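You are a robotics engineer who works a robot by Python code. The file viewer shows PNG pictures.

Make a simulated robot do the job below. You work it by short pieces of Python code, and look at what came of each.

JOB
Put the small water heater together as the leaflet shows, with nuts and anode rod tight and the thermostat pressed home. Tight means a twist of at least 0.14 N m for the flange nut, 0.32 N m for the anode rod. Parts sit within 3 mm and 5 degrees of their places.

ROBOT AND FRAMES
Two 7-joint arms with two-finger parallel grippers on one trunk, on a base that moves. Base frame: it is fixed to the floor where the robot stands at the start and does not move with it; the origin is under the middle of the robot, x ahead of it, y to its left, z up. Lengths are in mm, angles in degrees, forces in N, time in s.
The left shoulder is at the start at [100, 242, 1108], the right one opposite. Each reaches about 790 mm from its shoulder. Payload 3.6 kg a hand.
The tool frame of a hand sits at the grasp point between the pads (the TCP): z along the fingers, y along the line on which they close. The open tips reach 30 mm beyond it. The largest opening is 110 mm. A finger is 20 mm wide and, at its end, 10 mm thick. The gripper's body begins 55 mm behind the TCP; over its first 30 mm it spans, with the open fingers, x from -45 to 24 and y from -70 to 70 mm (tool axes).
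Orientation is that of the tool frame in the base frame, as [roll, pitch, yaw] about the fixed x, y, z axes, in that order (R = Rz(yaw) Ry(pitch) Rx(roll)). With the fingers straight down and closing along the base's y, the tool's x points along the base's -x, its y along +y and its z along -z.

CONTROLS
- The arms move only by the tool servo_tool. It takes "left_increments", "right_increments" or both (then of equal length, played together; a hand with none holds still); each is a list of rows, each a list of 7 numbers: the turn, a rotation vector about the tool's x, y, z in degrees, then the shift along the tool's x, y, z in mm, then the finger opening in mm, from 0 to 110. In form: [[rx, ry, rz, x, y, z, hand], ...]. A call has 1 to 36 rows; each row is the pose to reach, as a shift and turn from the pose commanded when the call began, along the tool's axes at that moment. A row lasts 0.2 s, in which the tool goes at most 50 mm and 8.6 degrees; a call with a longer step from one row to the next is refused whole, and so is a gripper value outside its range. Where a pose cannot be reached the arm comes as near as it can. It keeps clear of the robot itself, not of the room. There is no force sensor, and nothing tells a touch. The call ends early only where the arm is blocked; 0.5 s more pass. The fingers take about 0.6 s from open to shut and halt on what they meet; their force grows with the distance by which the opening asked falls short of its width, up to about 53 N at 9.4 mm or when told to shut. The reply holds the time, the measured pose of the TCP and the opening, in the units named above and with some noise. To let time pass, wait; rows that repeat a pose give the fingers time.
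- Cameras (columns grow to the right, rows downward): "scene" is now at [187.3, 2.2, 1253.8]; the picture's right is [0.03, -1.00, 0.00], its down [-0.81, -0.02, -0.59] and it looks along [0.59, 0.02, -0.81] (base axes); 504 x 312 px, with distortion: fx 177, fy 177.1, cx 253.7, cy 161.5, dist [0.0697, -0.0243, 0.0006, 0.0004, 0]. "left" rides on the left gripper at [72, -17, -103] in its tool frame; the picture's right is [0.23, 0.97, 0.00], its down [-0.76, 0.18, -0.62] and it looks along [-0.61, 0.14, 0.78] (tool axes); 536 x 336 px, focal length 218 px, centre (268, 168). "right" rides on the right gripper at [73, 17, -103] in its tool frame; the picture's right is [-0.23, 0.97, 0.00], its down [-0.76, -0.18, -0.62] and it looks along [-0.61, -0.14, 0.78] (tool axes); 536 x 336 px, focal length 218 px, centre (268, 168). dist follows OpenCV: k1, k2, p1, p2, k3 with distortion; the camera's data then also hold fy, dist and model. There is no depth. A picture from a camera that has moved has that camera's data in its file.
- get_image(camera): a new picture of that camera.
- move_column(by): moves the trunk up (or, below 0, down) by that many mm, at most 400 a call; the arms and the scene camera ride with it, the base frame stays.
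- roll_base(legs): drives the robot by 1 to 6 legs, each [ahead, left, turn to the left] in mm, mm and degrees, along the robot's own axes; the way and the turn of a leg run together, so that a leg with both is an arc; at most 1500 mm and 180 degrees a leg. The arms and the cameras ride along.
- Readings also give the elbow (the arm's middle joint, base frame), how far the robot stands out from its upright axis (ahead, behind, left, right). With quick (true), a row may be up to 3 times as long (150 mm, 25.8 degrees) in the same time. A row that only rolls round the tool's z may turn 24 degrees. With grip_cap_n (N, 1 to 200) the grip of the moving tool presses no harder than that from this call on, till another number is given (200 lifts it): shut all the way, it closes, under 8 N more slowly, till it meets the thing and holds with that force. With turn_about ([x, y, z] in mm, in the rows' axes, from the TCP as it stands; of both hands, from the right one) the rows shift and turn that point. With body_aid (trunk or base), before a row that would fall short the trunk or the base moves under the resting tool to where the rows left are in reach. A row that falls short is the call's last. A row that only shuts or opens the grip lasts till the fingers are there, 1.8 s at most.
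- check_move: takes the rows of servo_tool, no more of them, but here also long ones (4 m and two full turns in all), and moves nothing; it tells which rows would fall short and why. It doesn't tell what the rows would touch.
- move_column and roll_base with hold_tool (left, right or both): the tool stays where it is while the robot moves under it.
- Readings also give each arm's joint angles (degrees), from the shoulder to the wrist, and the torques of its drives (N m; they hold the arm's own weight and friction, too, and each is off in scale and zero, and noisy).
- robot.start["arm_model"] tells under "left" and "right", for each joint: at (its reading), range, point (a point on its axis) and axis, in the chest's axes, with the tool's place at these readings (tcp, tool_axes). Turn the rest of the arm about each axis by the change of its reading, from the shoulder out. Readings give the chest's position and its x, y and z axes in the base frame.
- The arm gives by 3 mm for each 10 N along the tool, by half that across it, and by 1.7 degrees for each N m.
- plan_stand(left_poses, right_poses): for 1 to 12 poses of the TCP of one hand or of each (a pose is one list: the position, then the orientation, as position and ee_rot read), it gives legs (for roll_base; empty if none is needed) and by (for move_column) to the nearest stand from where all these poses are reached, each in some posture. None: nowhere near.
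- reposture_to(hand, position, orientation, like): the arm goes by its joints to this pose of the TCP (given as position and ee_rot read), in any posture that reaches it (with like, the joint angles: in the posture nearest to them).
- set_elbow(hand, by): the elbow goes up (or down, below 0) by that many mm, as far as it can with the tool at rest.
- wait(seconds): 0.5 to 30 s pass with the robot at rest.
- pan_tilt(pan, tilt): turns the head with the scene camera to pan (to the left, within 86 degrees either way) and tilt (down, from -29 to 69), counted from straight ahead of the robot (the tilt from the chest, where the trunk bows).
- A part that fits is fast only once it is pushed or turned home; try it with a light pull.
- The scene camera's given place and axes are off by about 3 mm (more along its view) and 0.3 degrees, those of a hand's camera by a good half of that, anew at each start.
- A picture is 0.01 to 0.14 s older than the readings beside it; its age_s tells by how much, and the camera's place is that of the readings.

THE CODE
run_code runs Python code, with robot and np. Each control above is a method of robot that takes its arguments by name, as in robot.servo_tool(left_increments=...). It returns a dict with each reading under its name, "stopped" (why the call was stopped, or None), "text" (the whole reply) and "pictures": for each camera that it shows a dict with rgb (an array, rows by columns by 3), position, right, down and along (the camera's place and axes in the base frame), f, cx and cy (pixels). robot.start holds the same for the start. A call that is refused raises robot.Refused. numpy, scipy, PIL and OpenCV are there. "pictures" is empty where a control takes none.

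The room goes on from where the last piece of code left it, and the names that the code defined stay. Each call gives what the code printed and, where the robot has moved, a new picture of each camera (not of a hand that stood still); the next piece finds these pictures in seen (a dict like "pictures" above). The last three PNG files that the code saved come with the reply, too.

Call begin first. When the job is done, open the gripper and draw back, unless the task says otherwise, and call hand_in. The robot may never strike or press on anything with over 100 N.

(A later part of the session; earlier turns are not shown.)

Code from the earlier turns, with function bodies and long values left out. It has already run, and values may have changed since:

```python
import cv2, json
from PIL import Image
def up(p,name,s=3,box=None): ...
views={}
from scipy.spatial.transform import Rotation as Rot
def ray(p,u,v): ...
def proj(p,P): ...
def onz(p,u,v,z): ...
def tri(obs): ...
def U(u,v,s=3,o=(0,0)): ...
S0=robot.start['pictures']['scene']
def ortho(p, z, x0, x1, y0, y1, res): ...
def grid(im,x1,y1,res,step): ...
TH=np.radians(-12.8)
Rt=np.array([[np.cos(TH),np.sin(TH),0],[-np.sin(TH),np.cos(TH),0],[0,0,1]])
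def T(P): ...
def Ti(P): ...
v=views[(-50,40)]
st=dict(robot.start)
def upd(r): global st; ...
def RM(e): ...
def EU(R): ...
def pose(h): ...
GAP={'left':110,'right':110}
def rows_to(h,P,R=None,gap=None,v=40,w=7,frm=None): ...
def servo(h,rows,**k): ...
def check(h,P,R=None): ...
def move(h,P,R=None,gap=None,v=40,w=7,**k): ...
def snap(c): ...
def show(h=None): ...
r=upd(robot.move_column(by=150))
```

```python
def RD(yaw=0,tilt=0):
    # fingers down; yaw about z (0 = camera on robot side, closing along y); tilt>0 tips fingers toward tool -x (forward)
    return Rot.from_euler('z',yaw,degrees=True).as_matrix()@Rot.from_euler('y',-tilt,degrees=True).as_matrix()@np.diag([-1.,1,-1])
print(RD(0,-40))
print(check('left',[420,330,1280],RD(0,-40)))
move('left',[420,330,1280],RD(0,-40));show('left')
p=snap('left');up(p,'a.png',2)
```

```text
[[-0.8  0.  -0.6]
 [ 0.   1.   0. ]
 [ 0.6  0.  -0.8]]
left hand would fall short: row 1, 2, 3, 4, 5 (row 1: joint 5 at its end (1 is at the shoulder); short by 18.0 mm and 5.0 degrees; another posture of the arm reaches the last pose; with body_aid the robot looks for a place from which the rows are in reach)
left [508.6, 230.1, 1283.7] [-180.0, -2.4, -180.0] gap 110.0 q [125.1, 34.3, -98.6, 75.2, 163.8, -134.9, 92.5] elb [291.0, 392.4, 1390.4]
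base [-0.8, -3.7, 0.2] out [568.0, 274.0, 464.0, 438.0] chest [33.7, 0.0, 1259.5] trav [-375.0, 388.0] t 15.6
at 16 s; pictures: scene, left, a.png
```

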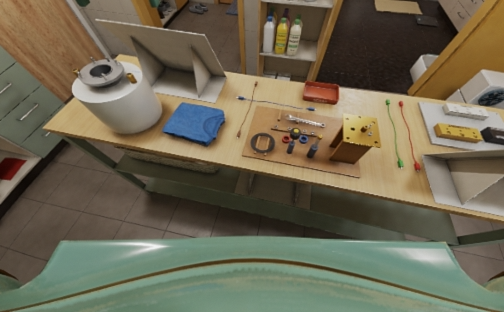

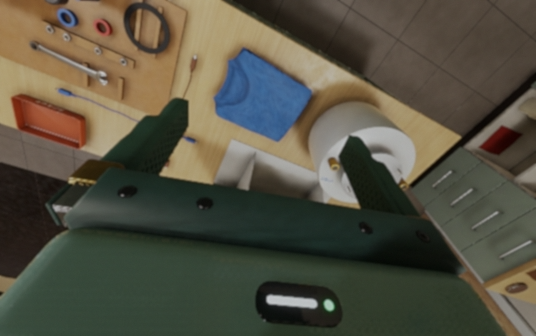

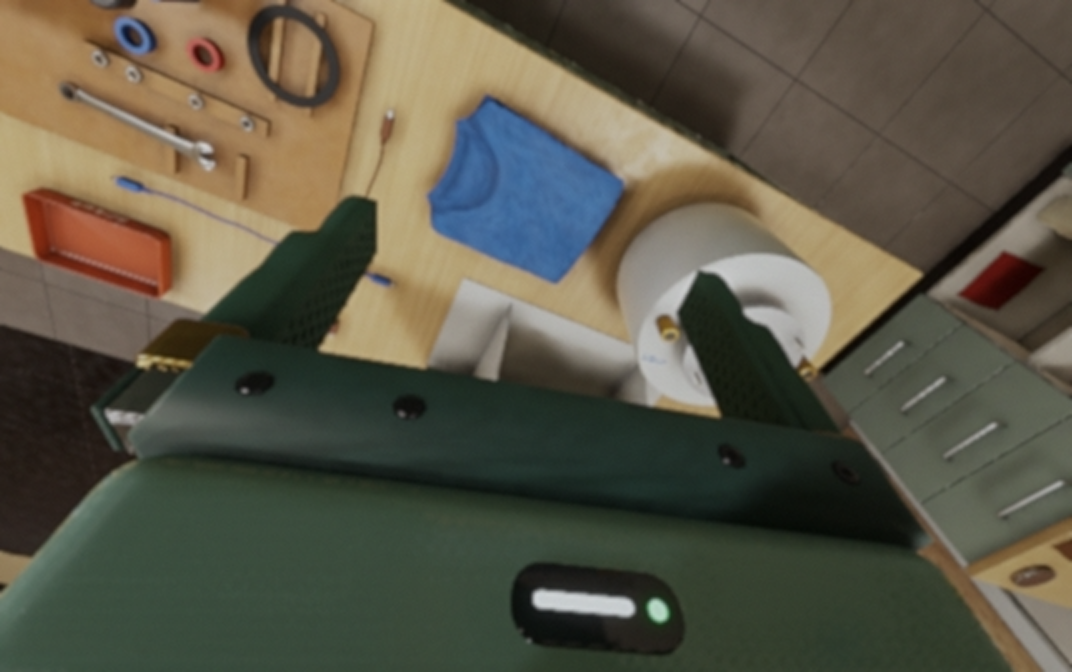

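```python
from scipy.optimize import least_squares
AM=robot.start['arm_model']
def rotm(ax,a):
    x,y,z=ax;c=np.cos(a);s=np.sin(a);C=1-c
    return np.array([[c+x*x*C,x*y*C-z*s,x*z*C+y*s],[y*x*C+z*s,c+y*y*C,y*z*C-x*s],[z*x*C-y*s,z*y*C+x*s,c+z*z*C]])
MD={h:dict(at=np.array(AM[h]['at']),pt=np.array(AM[h]['point']),ax=np.array(AM[h]['axis'])/np.linalg.norm(AM[h]['axis'],axis=1)[:,None],tcp=np.array(AM[h]['tcp']),ta=np.array(AM[h]['tool_axes']).T,rg=np.array(AM[h]['range'])) for h in AM}
def chest(): return np.array(st['chest position'],float),np.array(st['chest axes'],float).T
def fk(h,q,ch=None,full=False):
    m=MD[h];c,C=ch if ch is not None else chest()
    R=C.copy();t=c.copy();pts=[];axs=[]
    for i in range(7):
        pts.append(R@m['pt'][i]+t);axs.append(R@m['ax'][i])
        Ri=rotm(m['ax'][i],np.radians(q[i]-m['at'][i]));ti=m['pt'][i]-Ri@m['pt'][i]
        t=R@ti+t;R=R@Ri
    P=R@m['tcp']+t;Rr=R@m['ta']
    return (P,Rr,np.array(pts),np.array(axs)) if full else (P,Rr)
for h in('left','right'):
    P,R=fk(h,st[h+'_joint angles']);print(P,EU(R),st[h+'_position'],st[h+'_ee_rot'])
def ik(h,P,R,q0,ch=None,it=80,center=0.0):
    m=MD[h];q=np.array(q0,float);lo,hi=m['rg'].T;mid=(lo+hi)/2;half=(hi-lo)/2
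    for k in range(it):
        p,r,pts,axs=fk(h,q,ch,True)
        e=np.r_[(np.array(P)-p)/300,Rot.from_matrix(R@r.T).as_rotvec()]
        J=np.r_[np.cross(axs,p-pts).T/300,axs.T]
        Jp=J.T@np.linalg.inv(J@J.T+1e-4*np.eye(6))
        dq=Jp@e
        if center and k<it-8:
            g=-((q-mid)/half)**5
            dq+=(np.eye(7)-Jp@J)@g*center
        s=np.abs(dq).max()
        if s>0.3:dq*=0.3/s
        q=np.clip(q+np.degrees(dq),lo,hi)
        if not center and np.linalg.norm(e)<1e-4:break
    p,r=fk(h,q,ch)
    err=np.linalg.norm(np.array(P)-p)+np.degrees(np.linalg.norm(Rot.from_matrix(R@r.T).as_rotvec()))*3
    return q,err,np.minimum(q-lo,hi-q).min()
rng=np.random.default_rng(0)
def iks(h,P,R,ch=None,n=30):
    out=[];lo,hi=MD[h]['rg'].T
    for i in range(n):
        q,e,mg=ik(h,P,R,lo+(hi-lo)*(0.1+0.8*rng.random(7)),ch,center=0.3)
        if e<1.5 and not any(np.abs(q-o[0]).max()<25 for o in out): out.append((q,mg,fk(h,q,ch,True)[2][3]))
    return sorted(out,key=lambda o:-o[1])
for o in iks('left',[420,330,1280],RD(0,-40)):print(o)
print()
for o in iks('left',[420,250,1200],RD(0,0)):print(o)
print()
for o in iks('right',[420,-250,1200],RD(0,0)):print(o)
```

```text
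[ 508.5  229.7 1283.6] [180.   -2.4 179.9] [508.6, 230.1, 1283.7] [-180.0, -2.4, -180.0]
[ 327.4 -118.4 1377.4] [ 179.9    0.2 -180. ] [326.7, -118.0, 1379.3] [179.9, 0.2, 180.0]
(array([135.4, -16.4, 130.4,  70.2, -44.3, 152.8,  75.2]), np.float64(6.553629828079217), array([ 298.4,  174.6, 1440.9]))
(array([ 134.8,  -16.9,  129.3,   70.2,  -94.6, -153.5,   23.4]), np.float64(6.1416343053130795), array([ 299.5,  172.7, 1438.8]))

(array([ 123.9,   53.1, -101.4,  110.6,  149.3, -116.9,   95.9]), np.float64(14.691783173701907), array([ 240.1,  473.9, 1354.2]))
(array([-35.8, 133. ,  51.8, 110.6, 149.6, -97.4,  79.8]), np.float64(13.976868378540445), array([ 217. ,  454.1, 1419.8]))
(array([ -33.3,  134.5,   48.3,  110.5,  -86.8,   94.7, -159.6]), np.float64(12.428874359515504), array([ 213.6,  449.1, 1429.4]))
(array([ 128.9,   52.3, -107.8,  110.5, -104.6,  112.3, -161.3]), np.float64(10.728688713392728), array([ 234.8,  471.5, 1369. ]))

(array([ 124. ,   53. , -101.4,  110.5,  149.3, -117. ,   95.9]), np.float64(14.656563461226739), array([ 240.2, -473.9, 1354.3]))
(array([-35.8, 133.1,  51.9, 110.5, 149.7, -97.5,  79.9]), np.float64(13.928224219286989), array([ 217.1, -454.2, 1419.6]))
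(array([ -33.3,  134.5,   48.3,  110.5,  -86.8,   94.7, -159.6]), np.float64(12.439090327807634), array([ 213.7, -449.2, 1429.2]))
(array([ 128.9,   52.2, -107.8,  110.6, -104.6,  112.4, -161.3]), np.float64(10.740508787058673), array([ 234.9, -471.5, 1368.9]))
at 16 s; pictures: none, as the robot has not moved
```

```python
def sim(h,path,q0=None,ch=None,verbose=True):
    q=np.array(st[h+'_joint angles'] if q0 is None else q0,float);worst=999
    for P,R in path:
        q,e,mg=ik(h,P,R,q,ch,it=30,center=0.2)
        if verbose: print(np.array(P),q,round(e,1),round(mg,1))
        worst=min(worst,mg if e<2 else -e)
    return q,worst
sim('left',[([450,300,1200],RD(y,0)) for y in (0,-45,-90,-135)])
print(check('left',[450,300,1200],RD(-135,0)))
```

```text
[ 450  300 1200] [ 121.5   56.1 -100.6  102.2  148.4 -121.4   87.7] 0.0 15.6
[ 450  300 1200] [ 120.3   56.2  -99.   102.2  148.5 -122.5   43.5] 0.0 15.5
[ 450  300 1200] [ 120.1   56.2  -98.7  102.2  148.6 -122.7   -1.3] 0.0 15.4
[ 450  300 1200] [ 120.1   56.3  -98.7  102.2  148.6 -122.7  -46.3] 0.0 15.4
every row is in reach
at 16 s; pictures: scene
```

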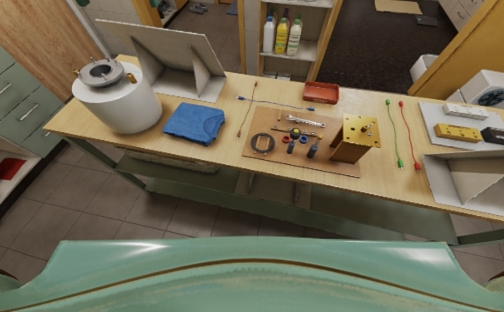

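```python
move('left',[450,300,1200],RD(-135,0));show('left')
p=snap('left');up(p,'a.png',2);pb1=p
```

```text
left [449.7, 299.8, 1199.6] [-180.0, 0.3, 45.0] gap 110.0 q [103.8, 55.9, -77.3, 102.2, 152.7, -138.6, -33.6] elb [249.0, 486.8, 1293.3]
base [-0.8, -3.7, 0.2] out [511.0, 274.0, 555.0, 438.0] chest [32.0, 0.6, 1260.6] trav [-375.0, 388.0] t 20.1
at 20 s; pictures: scene, left, a.png
```

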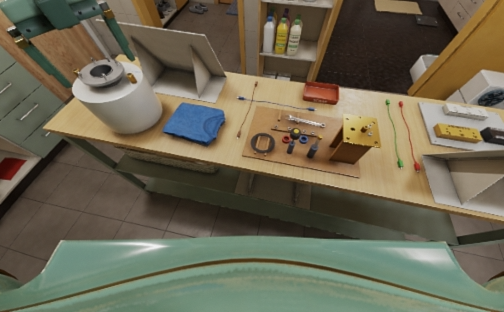

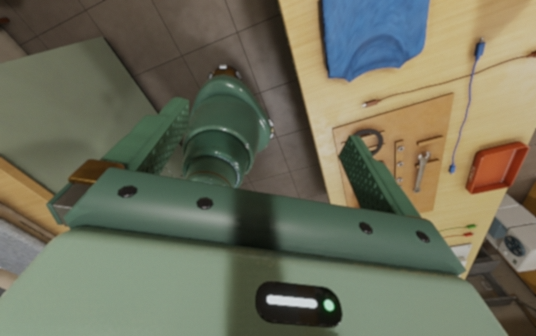

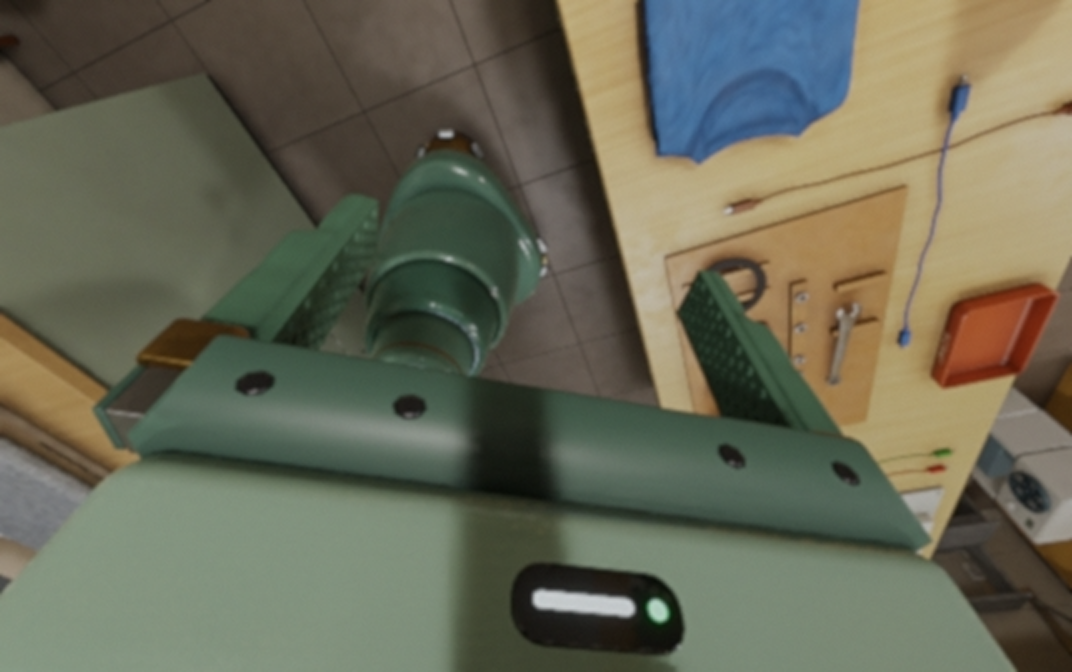

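```python
print('counter floor',T(onz(pb1,*U(205,73,2),0)),T(onz(pb1,*U(315,228,2),0)),T(onz(pb1,*U(0,127,2),0)))
print('wheels',onz(pb1,*U(446,131,2),60),onz(pb1,*U(549,258,2),60))
move('left',[380,330,1230],RD(-190,0));
move('left',[380,330,1230],RD(-230,0));show('left')
p=snap('left');up(p,'a.png',2);pb2=p
```

```text
counter floor [-474.2  572.8    0. ] [-473.8  119.2    0. ] [-1113.8   654.9     0. ]
wheels [123.9 233.3  60. ] [ 163.7 -236.3   60. ]
left [382.0, 329.8, 1230.5] [179.9, 0.0, -49.7] gap 110.0 q [115.3, 67.5, -84.3, 114.2, 162.1, -140.1, -125.4] elb [187.3, 519.3, 1321.3]
base [-0.8, -3.7, 0.2] out [468.0, 274.0, 587.0, 439.0] chest [31.7, 0.1, 1268.1] trav [-375.0, 388.0] t 23.8
at 24 s; pictures: scene, left, a.png
```

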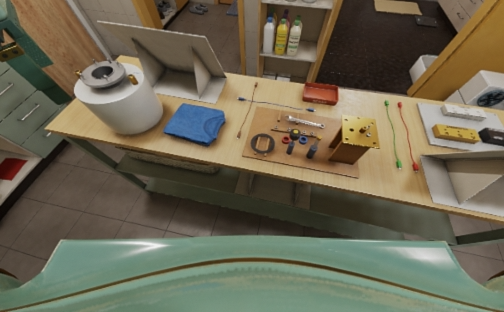

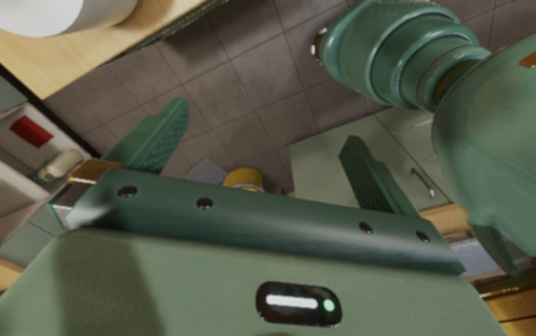

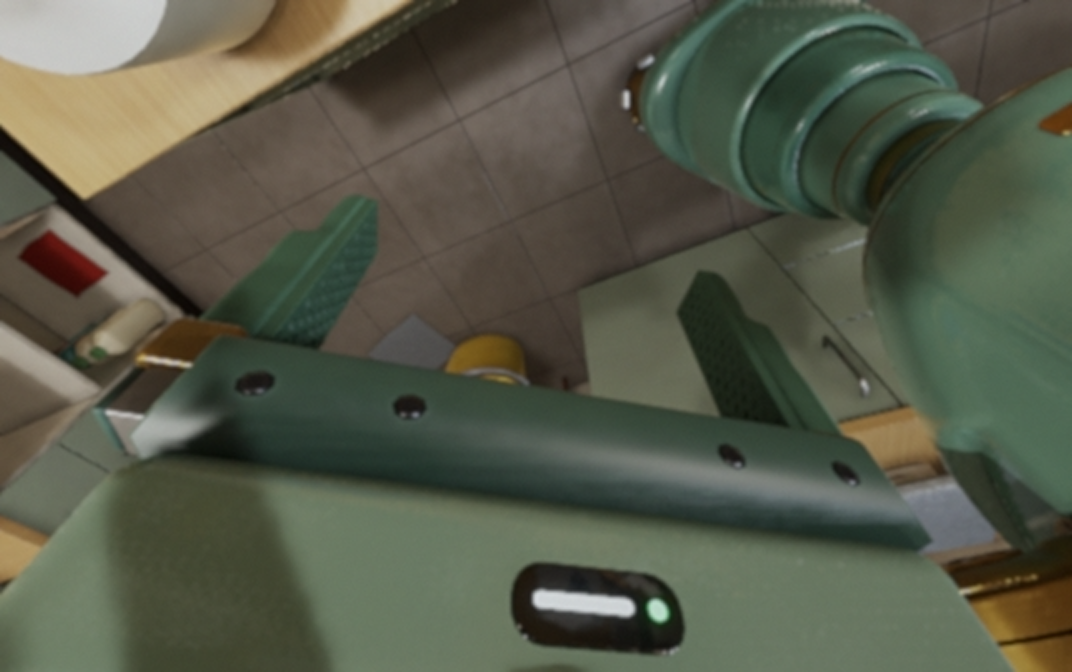

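```python
print('bucket',T(onz(pb2,*U(487,336,2),0)),'mat',T(onz(pb2,*U(415,315,2),0)),'cab',T(onz(pb2,*U(160,285,2),0)),'counter',T(onz(pb2,*U(580,290,2),0)))
move('left',[400,200,1280],RD(-120,0));
move('left',[360,140,1330],RD(0,0));show()
def base(): return np.array(st['robot x, y, heading'],float)
def goto(a,b,hd,**k):
    # target in bench frame, heading relative to bench
    x,y,h=base();P=Ti([a,b,0]);d=P[:2]-[x,y];hr=np.radians(h)
    dh=(hd+np.degrees(TH)-h+180)%360-180
    l=[np.cos(hr)*d[0]+np.sin(hr)*d[1],-np.sin(hr)*d[0]+np.cos(hr)*d[1]]
    legs=[]
    if np.hypot(*l)>3: legs.append([float(l[0]),float(l[1]),0.])
    if abs(dh)>0.4: legs.append([0.,0.,float(dh)])
    if not legs: return
    r=upd(robot.roll_base(legs=legs,**k));x,y,h=base();print('base bench',T([x,y,0])[:2],h-np.degrees(TH));return r
goto(0,0,0)
goto(0,700,0)
upd(robot.pan_tilt(pan=45,tilt=40));p=snap('scene');up(p,'a.png',2);show()
```

```text
bucket [-533.2  980.6    0. ] mat [-333.5 1182.     0. ] cab [ 146.2 1943.5    0. ] counter [-479.5  573.     0. ]
left [392.4, 189.2, 1288.4] [179.8, -0.1, 83.4] gap 110.0 q [140.8, 41.5, -107.7, 106.8, 164.2, -115.8, 3.2] elb [233.6, 428.6, 1435.4]
right [326.9, -119.2, 1376.8] [-180.0, 0.0, 180.0] gap 109.9 q [141.5, 31.1, -88.7, 100.7, -94.4, 133.8, -153.0] elb [243.8, -381.6, 1469.3]
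base [-0.8, -3.7, 0.2] out [463.0, 274.0, 499.0, 439.0] chest [30.5, -0.6, 1266.4] trav [-381.0, 383.0] t 28.7
base bench [2.9 3.1] -0.5
base bench [ -5.8 696.9] 0.40000000000000036
left [572.0, 779.9, 1287.2] [179.9, -0.1, 70.9] gap 110.0 q [140.8, 41.5, -107.7, 106.8, 164.2, -115.8, 3.1] elb [468.7, 1047.8, 1438.0]
right [442.9, 493.3, 1377.4] [180.0, 0.1, 167.6] gap 109.9 q [141.5, 31.2, -88.7, 100.7, -94.4, 133.8, -153.0] elb [308.6, 260.1, 1470.3]
base [148.6, 680.7, -12.5] out [463.0, 291.0, 499.0, 439.0] chest [179.7, 673.7, 1266.4] trav [-380.0, 383.0] t 36.8
at 37 s; pictures: scene, right, left, a.png
```

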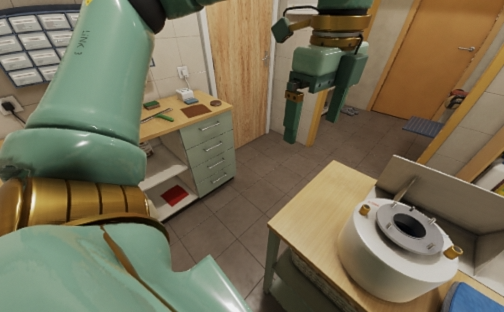

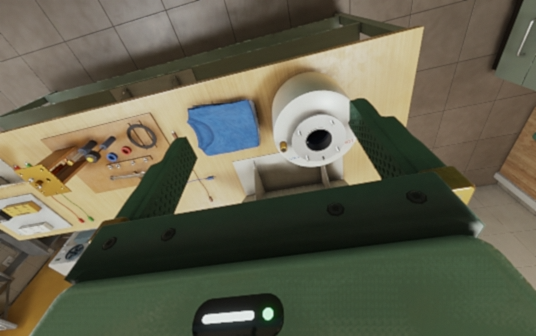

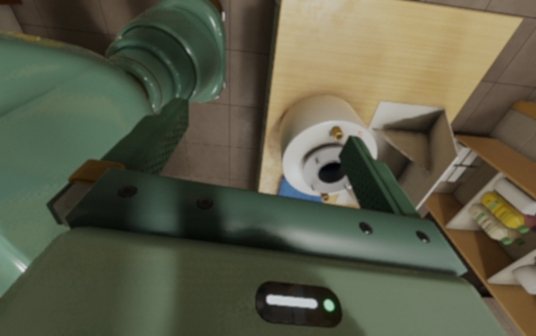

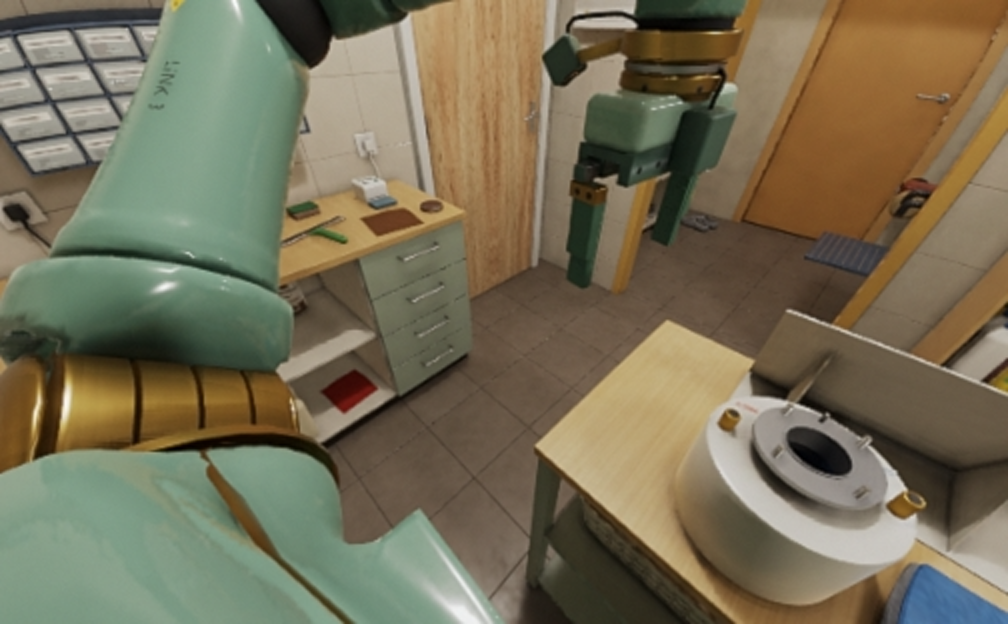

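```python
v=p
print('table',T(onz(v,*U(533,448,2),812)),T(onz(v,*U(667,321,2),812)),'leg',T(onz(v,*U(530,585,2),0)))
print('cab',T(onz(v,*U(470,357,2),0)),T(onz(v,*U(330,443,2),0)),'top',T(onz(v,*U(466,212,2),812)))
print('door',T(onz(v,*U(538,267,2),0)),T(onz(v,*U(620,294,2),0)))
def move(h,P,R=None,gap=None,v=40,w=7,**k):
    while True:
        rows=rows_to(h,P,R,gap,v,w)
        r=servo(h,rows[:36],**k)
        if len(rows)<=36 or r.get('stopped'): break
    p1,R1=pose(h)
    e=0 if P is None else np.linalg.norm(p1-P);er=0 if R is None else np.degrees(np.linalg.norm(Rot.from_matrix(R.T@R1).as_rotvec()))
    if e>3 or er>1.5: print('SHORT',h,round(e,1),round(er,1),[l for l in r['text'].split('\n') if 'short' in l or 'block' in l])
    return r
goto(50,1400,0)
upd(robot.pan_tilt(pan=0,tilt=45));p=snap('scene');up(p,'a.png',2);show()
```

```text
table [396.8 985.7 812. ] [934.7 986.7 812. ] leg [412.3 966.5   0. ]
cab [ 940.6 1909.8    0. ] [ 164.5 1937.5   -0. ] top [1014.9 1936.7  812. ]
door [1939.9 2287.5    0. ] [2072.4 1649.6    0. ]
base bench [  45.9 1401.4] 0.8000000000000007
left [778.7, 1459.0, 1288.1] [179.7, -0.1, 71.4] gap 110.0 q [140.8, 41.5, -107.7, 106.8, 164.2, -115.8, 3.1] elb [672.0, 1724.2, 1437.7]
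right [652.4, 1172.2, 1377.3] [-180.0, 0.0, 168.2] gap 109.9 q [141.5, 31.2, -88.7, 100.7, -94.4, 133.8, -153.0] elb [516.7, 933.9, 1472.9]
base [355.2, 1356.2, -12.0] out [463.0, 288.0, 499.0, 439.0] chest [386.0, 1349.3, 1267.7] trav [-380.0, 383.0] t 43.1
at 43 s; pictures: scene, right, left, a.png
```

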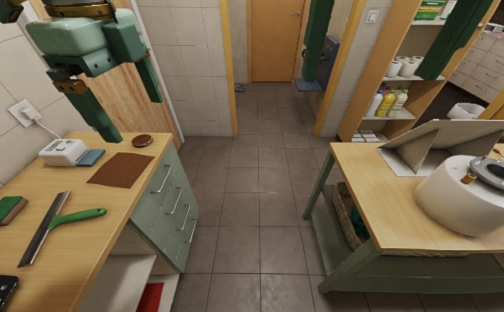

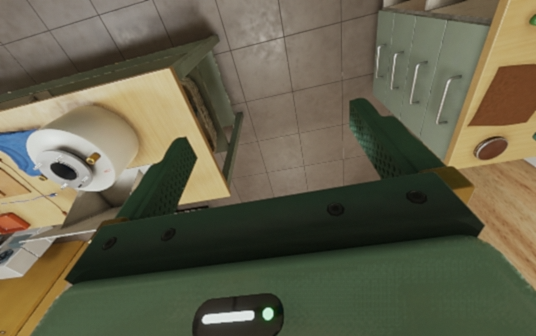

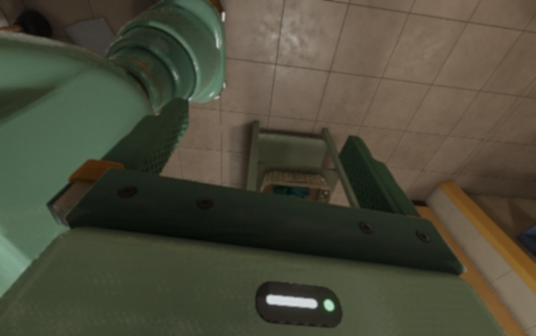

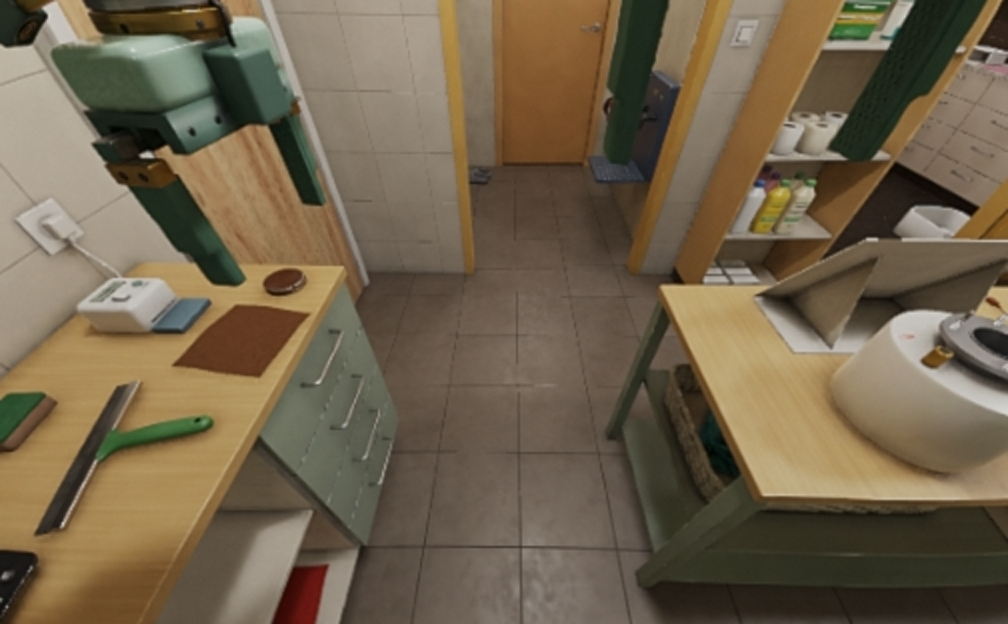

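```python
v=p
print('wall',T(onz(v,*U(470,273,2),0)),T(onz(v,*U(632,275,2),0)),'shelf',T(onz(v,*U(676,272,2),0)),T(onz(v,*U(700,287,2),0)))
goto(1400,1380,-90)
upd(robot.pan_tilt(pan=-15,tilt=40));p=snap('scene');up(p,'a.png',2);show()
```

```text
wall [2074.4 1679.5    0. ] [2063.6  618.1    0. ] shelf [2096.7  328.3    0. ] [1942.4  231.7    0. ]
base bench [1404.6 1388.7] -89.10000000000001
left [1780.0, 618.3, 1288.5] [179.8, 0.0, -18.7] gap 110.0 q [140.8, 41.5, -107.7, 106.8, 164.2, -115.8, 3.1] elb [2048.0, 727.0, 1439.5]
right [1493.7, 746.3, 1376.9] [-180.0, 0.0, 78.0] gap 109.9 q [141.5, 31.1, -88.7, 100.7, -94.4, 133.8, -153.0] elb [1256.8, 885.3, 1467.3]
base [1677.4, 1043.0, -101.8] out [463.0, 308.0, 499.0, 439.0] chest [1671.8, 1011.0, 1267.6] trav [-380.0, 383.0] t 63.8
at 64 s; pictures: scene, right, left, a.png
```

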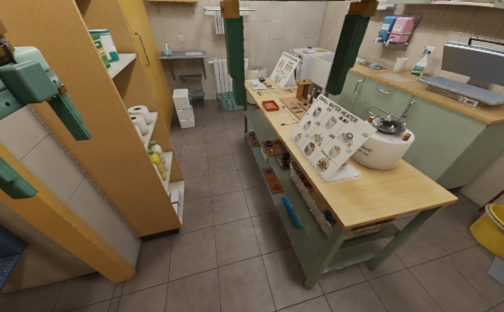

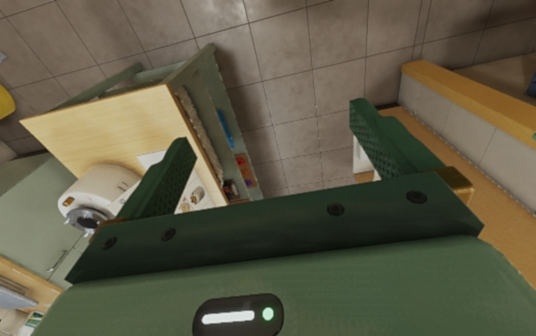

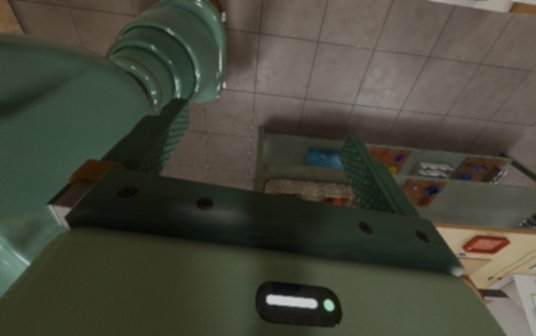

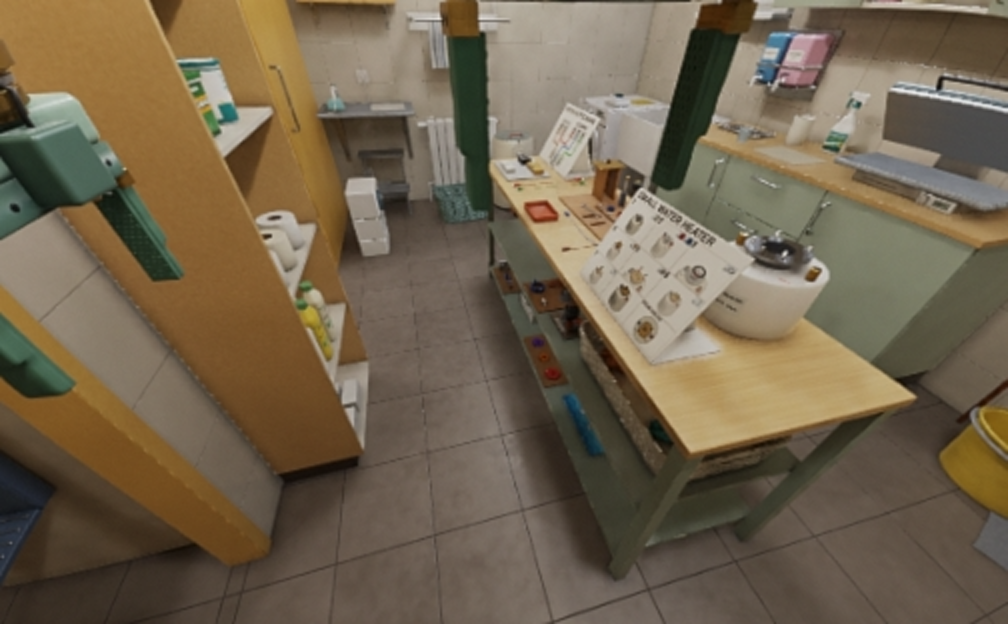

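```python
v=p
print('shelf',T(onz(v,*U(358,465,2),0)),T(onz(v,*U(282,483,2),0)),'door',T(onz(v,*U(268,555,2),0)))
print('leaflet',T(onz(v,*U(650,362,2),815)),T(onz(v,*U(581,275,2),815)))
goto(1400,1380,-180)
goto(1380,750,-180)
upd(robot.pan_tilt(pan=20,tilt=40));p=snap('scene');up(p,'a.png',3);show()
```

```text
shelf [1803.2  346.8    0. ] [2087.5  345.8    0. ] door [2075.2  606.1    0. ]
leaflet [913.3 767.  815. ] [917.4 370.8 815. ]
base bench [1400.9 1377.5] 179.5
base bench [1380.1  757.7] 180.20000000000002
left [1092.0, 333.4, 1287.7] [179.8, -0.1, -109.3] gap 110.0 q [140.8, 41.5, -107.7, 106.8, 164.2, -115.8, 3.1] elb [1196.6, 65.5, 1436.5]
right [1222.1, 619.5, 1378.3] [180.0, 0.0, -12.4] gap 109.9 q [141.5, 31.2, -88.7, 100.7, -94.4, 133.8, -153.0] elb [1358.4, 855.7, 1471.4]
base [1513.8, 433.3, 167.4] out [463.0, 311.0, 499.0, 439.0] chest [1484.9, 439.3, 1265.8] trav [-380.0, 383.0] t 74.2
at 74 s; pictures: scene, right, left, a.png
```

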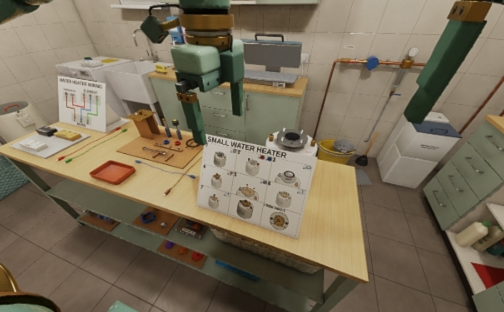

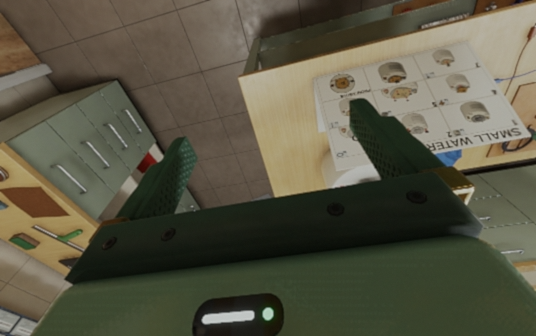

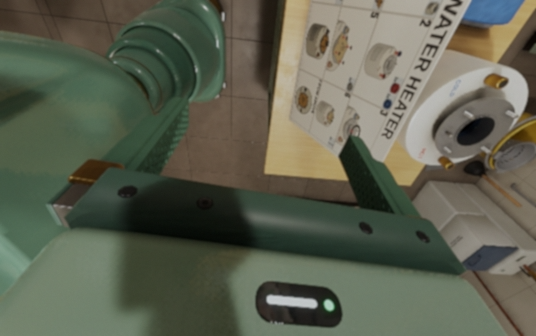

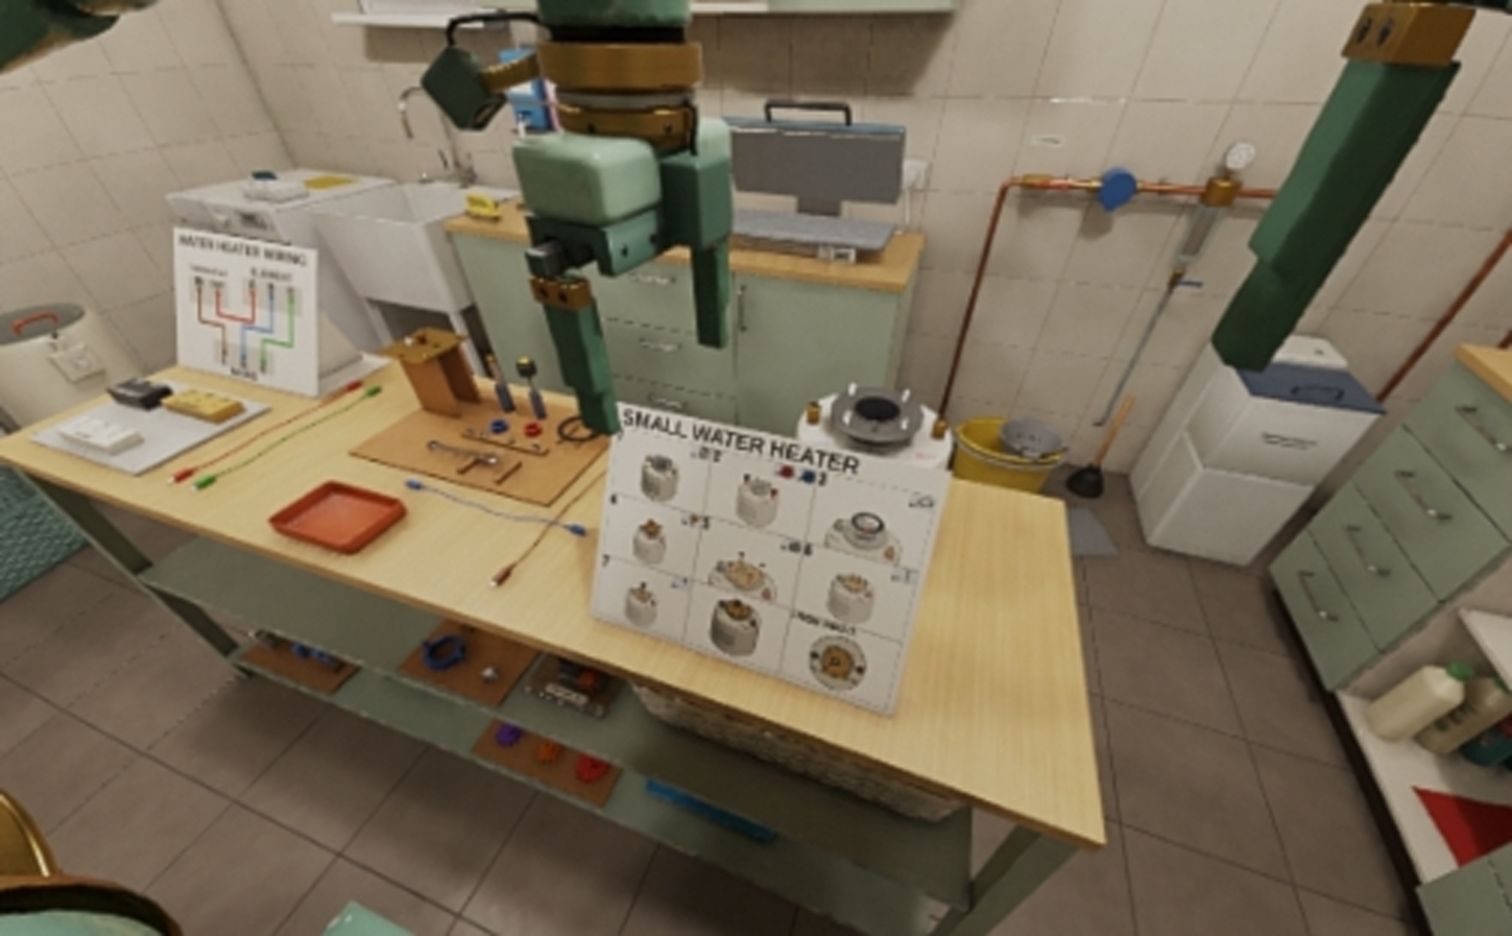

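```python
sA=p;rA=seen['right']
goto(1400,480,-180)
upd(robot.pan_tilt(pan=-10,tilt=45));p=snap('scene');up(p,'a.png',3);sB=p;show()
```

```text
base bench [1404.8  479.4] 180.20000000000002
left [1048.2, 56.0, 1288.9] [179.8, -0.1, -109.2] gap 110.0 q [140.8, 41.5, -107.7, 106.8, 164.2, -115.8, 3.1] elb [1153.9, -212.3, 1436.9]
right [1180.1, 342.4, 1377.4] [180.0, 0.0, -12.4] gap 109.9 q [141.5, 31.1, -88.7, 100.7, -94.4, 133.8, -153.0] elb [1319.5, 580.3, 1471.3]
base [1476.1, 156.6, 167.4] out [463.0, 303.0, 499.0, 439.0] chest [1442.3, 162.8, 1266.4] trav [-380.0, 383.0] t 78.0
at 78 s; pictures: scene, right, left, a.png
```

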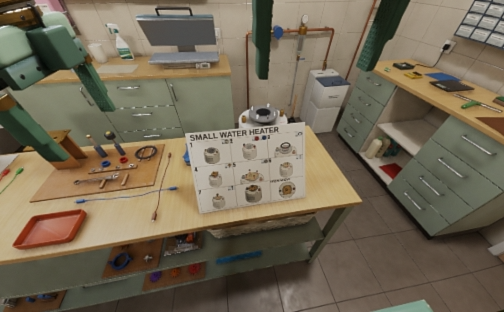

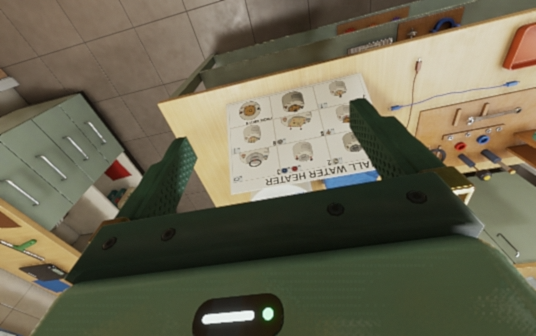

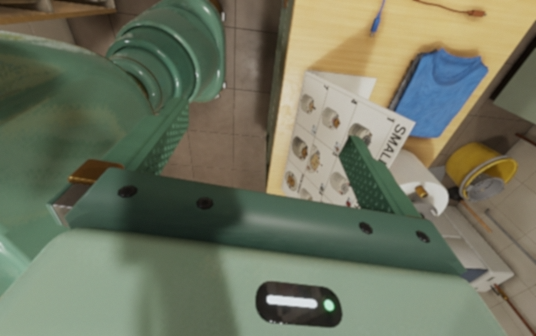

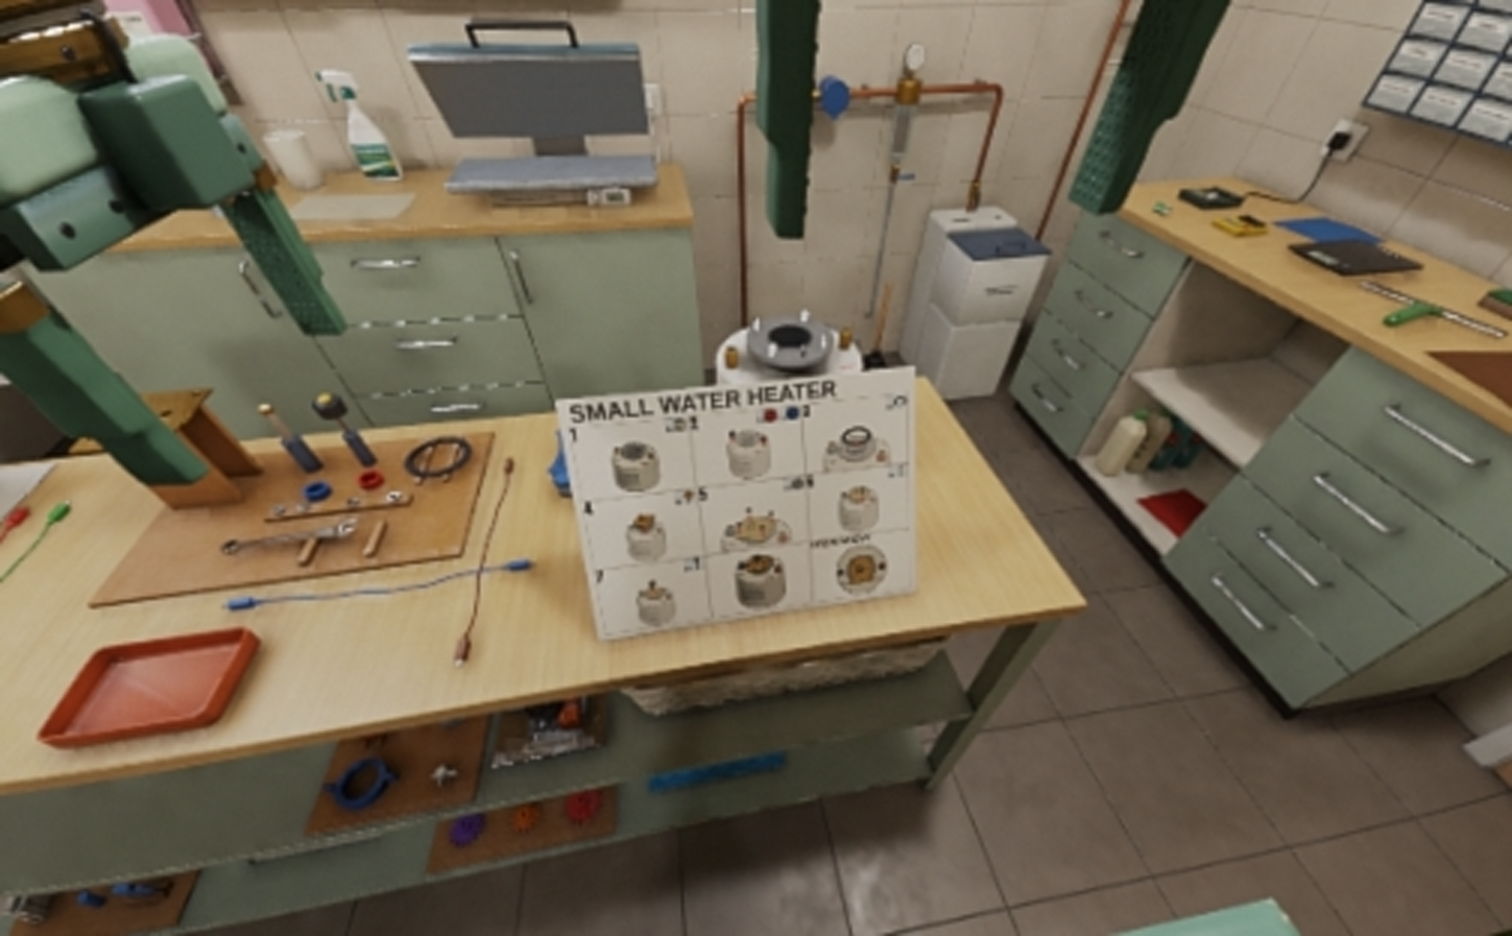

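```python
rB=seen['right'];lB=seen['left']
TL=tri([(sA,*U(618,402)),(sB,*U(556,399)),(lB,415,122)]);TR=tri([(sA,*U(953,472)),(sB,*U(915,367)),(rB,231,194)])
BL=tri([(sA,*U(592,614)),(sB,*U(601,640)),(rB,361,73),(lB,305,71)]);BR=tri([(sA,*U(891,713)),(sB,*U(917,592)),(rB,226,104)])
for c in (TL,TR,BL,BR):print(T(c[0]),c[1])
LO=TL[0];ex=(TR[0]-TL[0]+BR[0]-BL[0])/2;ey=(BL[0]-TL[0]+BR[0]-TR[0])/2
LW,LH=np.linalg.norm(ex),np.linalg.norm(ey);ex/=LW;ey-=ex*(ey@ex);ey/=np.linalg.norm(ey);en=np.cross(ey,ex)
LO=(TL[0]+TR[0]+BL[0]+BR[0])/4-ex*LW/2-ey*LH/2
print(LW,LH,T(ex)*100,T(ey)*100,T(en)*100)
CAM={'right':np.array([73,17,-103.]),'left':np.array([72,-17,-103.])}
def leafpose(u,v,dist,ang=20,flip=False):
    # camera on the normal through (u,v); view direction is ang deg from tool z toward -x
    up_=-ey*(-1 if flip else 1);f=-en;a=np.radians(ang)
    z=f*np.cos(a)+up_*np.sin(a);x=up_*np.cos(a)-f*np.sin(a);R=np.c_[x,np.cross(z,x),z]
    c=LO+ex*u+ey*v+en*dist
    return c-R@CAM['right'],R
for fl in (False,True):
    P,R=leafpose(200,110,230,20,fl);print(T(P),EU(R))
    for o in iks('right',P,R):print(o)
```

```text
[ 758.1  347.4 1069. ] [[-0.3, 0.3], [-0.4, 1.3], [2.7, 2.8]]
[ 764.   764.1 1073.1] [[-0.5, 0.3], [0.6, 0.2], [0.4, 0.9]]
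[910.  350.3 814.6] [[-0.3, 0.7], [-0.1, 0.7], [1.0, 1.4], [0.2, 1.1]]
[915.4 761.  829. ] [[-0.3, 0.7], [0.7, -0.2], [0.9, 0.7]]
413.8217847889837 291.719601402431 [  1.4 100.    2.2] [ 52.    1.2 -85.4] [85.4 -2.3 52. ]
[ 927.7  529.2 1004.3] [173.5 -78.6 172.8]
(array([ 20.2,  13.8, -56.2, 113.5, 108.4,  82.8,  39.1]), np.float64(30.529723080929557), array([1391.8,  473.6,  971.3]))
(array([ 31.7,  19.5, -68.6, 113.5, -14. , -94.9, -78.8]), np.float64(30.5022854284975), array([1350.2,  511.4,  998.9]))
[ 893.4  562.4 1062. ] [-178.4   38.7  -12.6]
(array([  82.1,   28.4,  -85.9,  113.4,   75.6, -109.6,  119.4]), np.float64(30.61056733506335), array([1227.5,  584. , 1203.3]))
(array([  37.8,    1.8,  -33.4,  113.4,   50.1, -139.1,   85.7]), np.float64(24.817203333033905), array([1288.9,  438.1, 1015.8]))
(array([ 116.5,   19.4, -125.1,  113.4, -145.2,   75.1,  -93.2]), np.float64(18.780683762277988), array([1213.1,  544.5, 1360.5]))
(array([ 29.6, -14.1, -20.9, 113.4, 111.6, 131.9, 144.6]), np.float64(8.853068312278934), array([1310.6,  351.1, 1003.7]))
at 78 s; pictures: none, as the robot has not moved
```

```python
def repost(h,P,R,like=None):
    k=dict(hand=h,position=[float(x) for x in P],orientation=[float(x) for x in EU(R)])
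    if like is not None:k['like']=[float(x) for x in like]
    r=upd(robot.reposture_to(**k));show(h);return r
def rect(p,u0,u1,v0,v1,s):
    us=np.arange(u0,u1,1/s);vs=np.arange(v0,v1,1/s);Uu,Vv=np.meshgrid(us,vs)
    P=LO+Uu[...,None]*ex+Vv[...,None]*ey
    uv=proj(p,P.reshape(-1,3)).reshape(*Uu.shape,2).astype(np.float32)
    return cv2.remap(p['rgb'],uv[...,0],uv[...,1],cv2.INTER_LANCZOS4)
P,R=leafpose(207,140,300,20,True)
repost('right',P,R,[82.1,28.4,-85.9,113.4,75.6,-109.6,119.4])
p=snap('right');Image.fromarray(rect(p,-20,440,-20,310,3)).save('a.png')
```

```text
right [1070.0, 340.0, 1072.2] [-178.3, 38.6, -12.6] gap 109.9 q [85.2, 30.6, -89.5, 129.6, 84.7, -122.4, 138.1] elb [1231.8, 593.2, 1215.7]
base [1476.1, 156.6, 167.4] out [463.0, 303.0, 498.0, 433.0] chest [1443.2, 162.6, 1265.5] trav [-380.0, 383.0] t 83.4
at 83 s; pictures: scene, right, a.png
```

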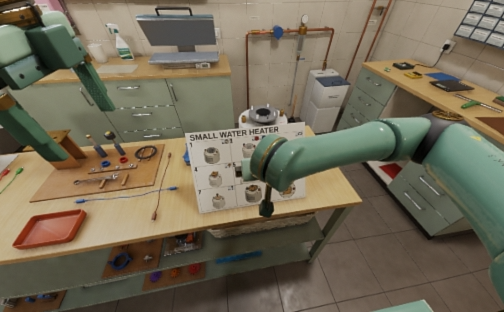

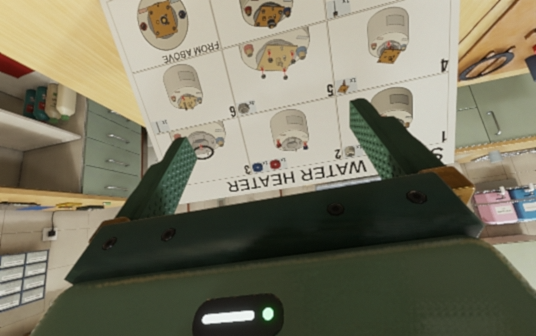

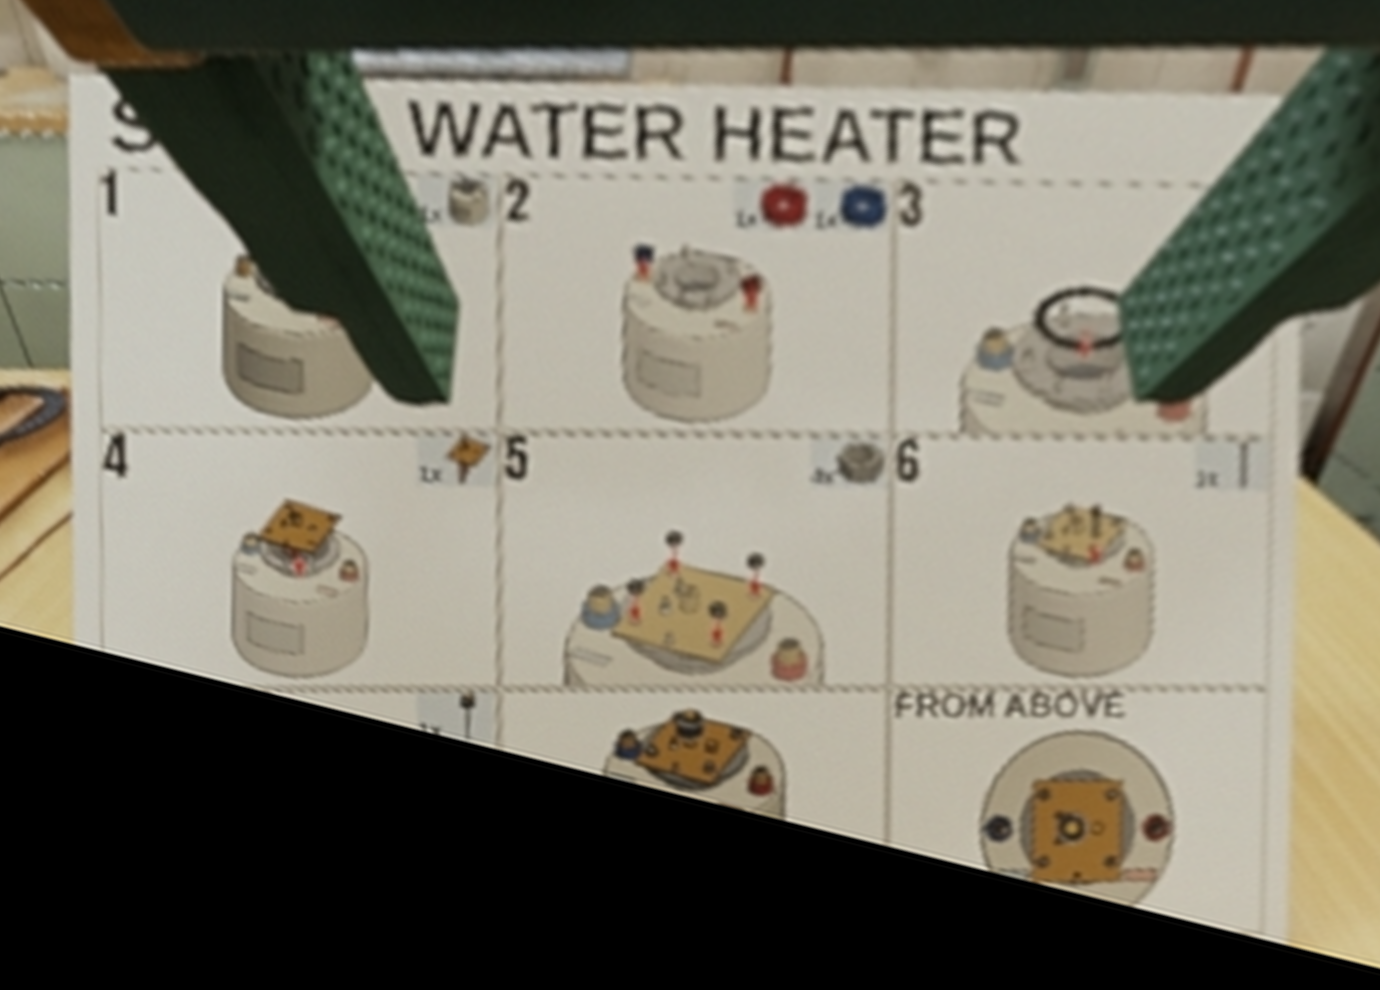

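```python
LV={}
def avg(c,n=4):
    ps=[snap(c) for i in range(n)]
    p=dict(ps[-1]);p['rgb']=np.clip(np.mean([q['rgb'].astype(float) for q in ps],0)+.5,0,255).astype(np.uint8)
    for k in('position','right','down','along'):p[k]=np.mean([q[k] for q in ps],0)
    return p
cols=[80,212,340];rws=[80,167,252]
def panel(i,j,dist=195,ang=18):
    P,R=leafpose(cols[j],rws[i],dist,ang,True)
    move('right',P,R,v=30);robot.wait(seconds=0.5)
    p=avg('right');LV[(i,j,dist)]=p
    return rect(p,cols[j]-72,cols[j]+72,rws[i]-50,rws[i]+50,7)
for j in (2,1,0):
    Image.fromarray(panel(2,j)).save(f'p{j}.png')
show('right')
```

```text
right [1010.0, 228.3, 925.0] [-178.4, 40.9, -12.7] gap 109.9 q [63.2, 7.2, -92.3, 95.1, 51.7, -108.2, 126.4] elb [1218.2, 469.0, 1096.8]
base [1476.1, 156.6, 167.4] out [497.0, 303.0, 499.0, 310.0] chest [1442.7, 161.4, 1265.9] trav [-380.0, 383.0] t 89.0
at 89 s; pictures: scene, right, p2.png, p1.png, p0.png
```

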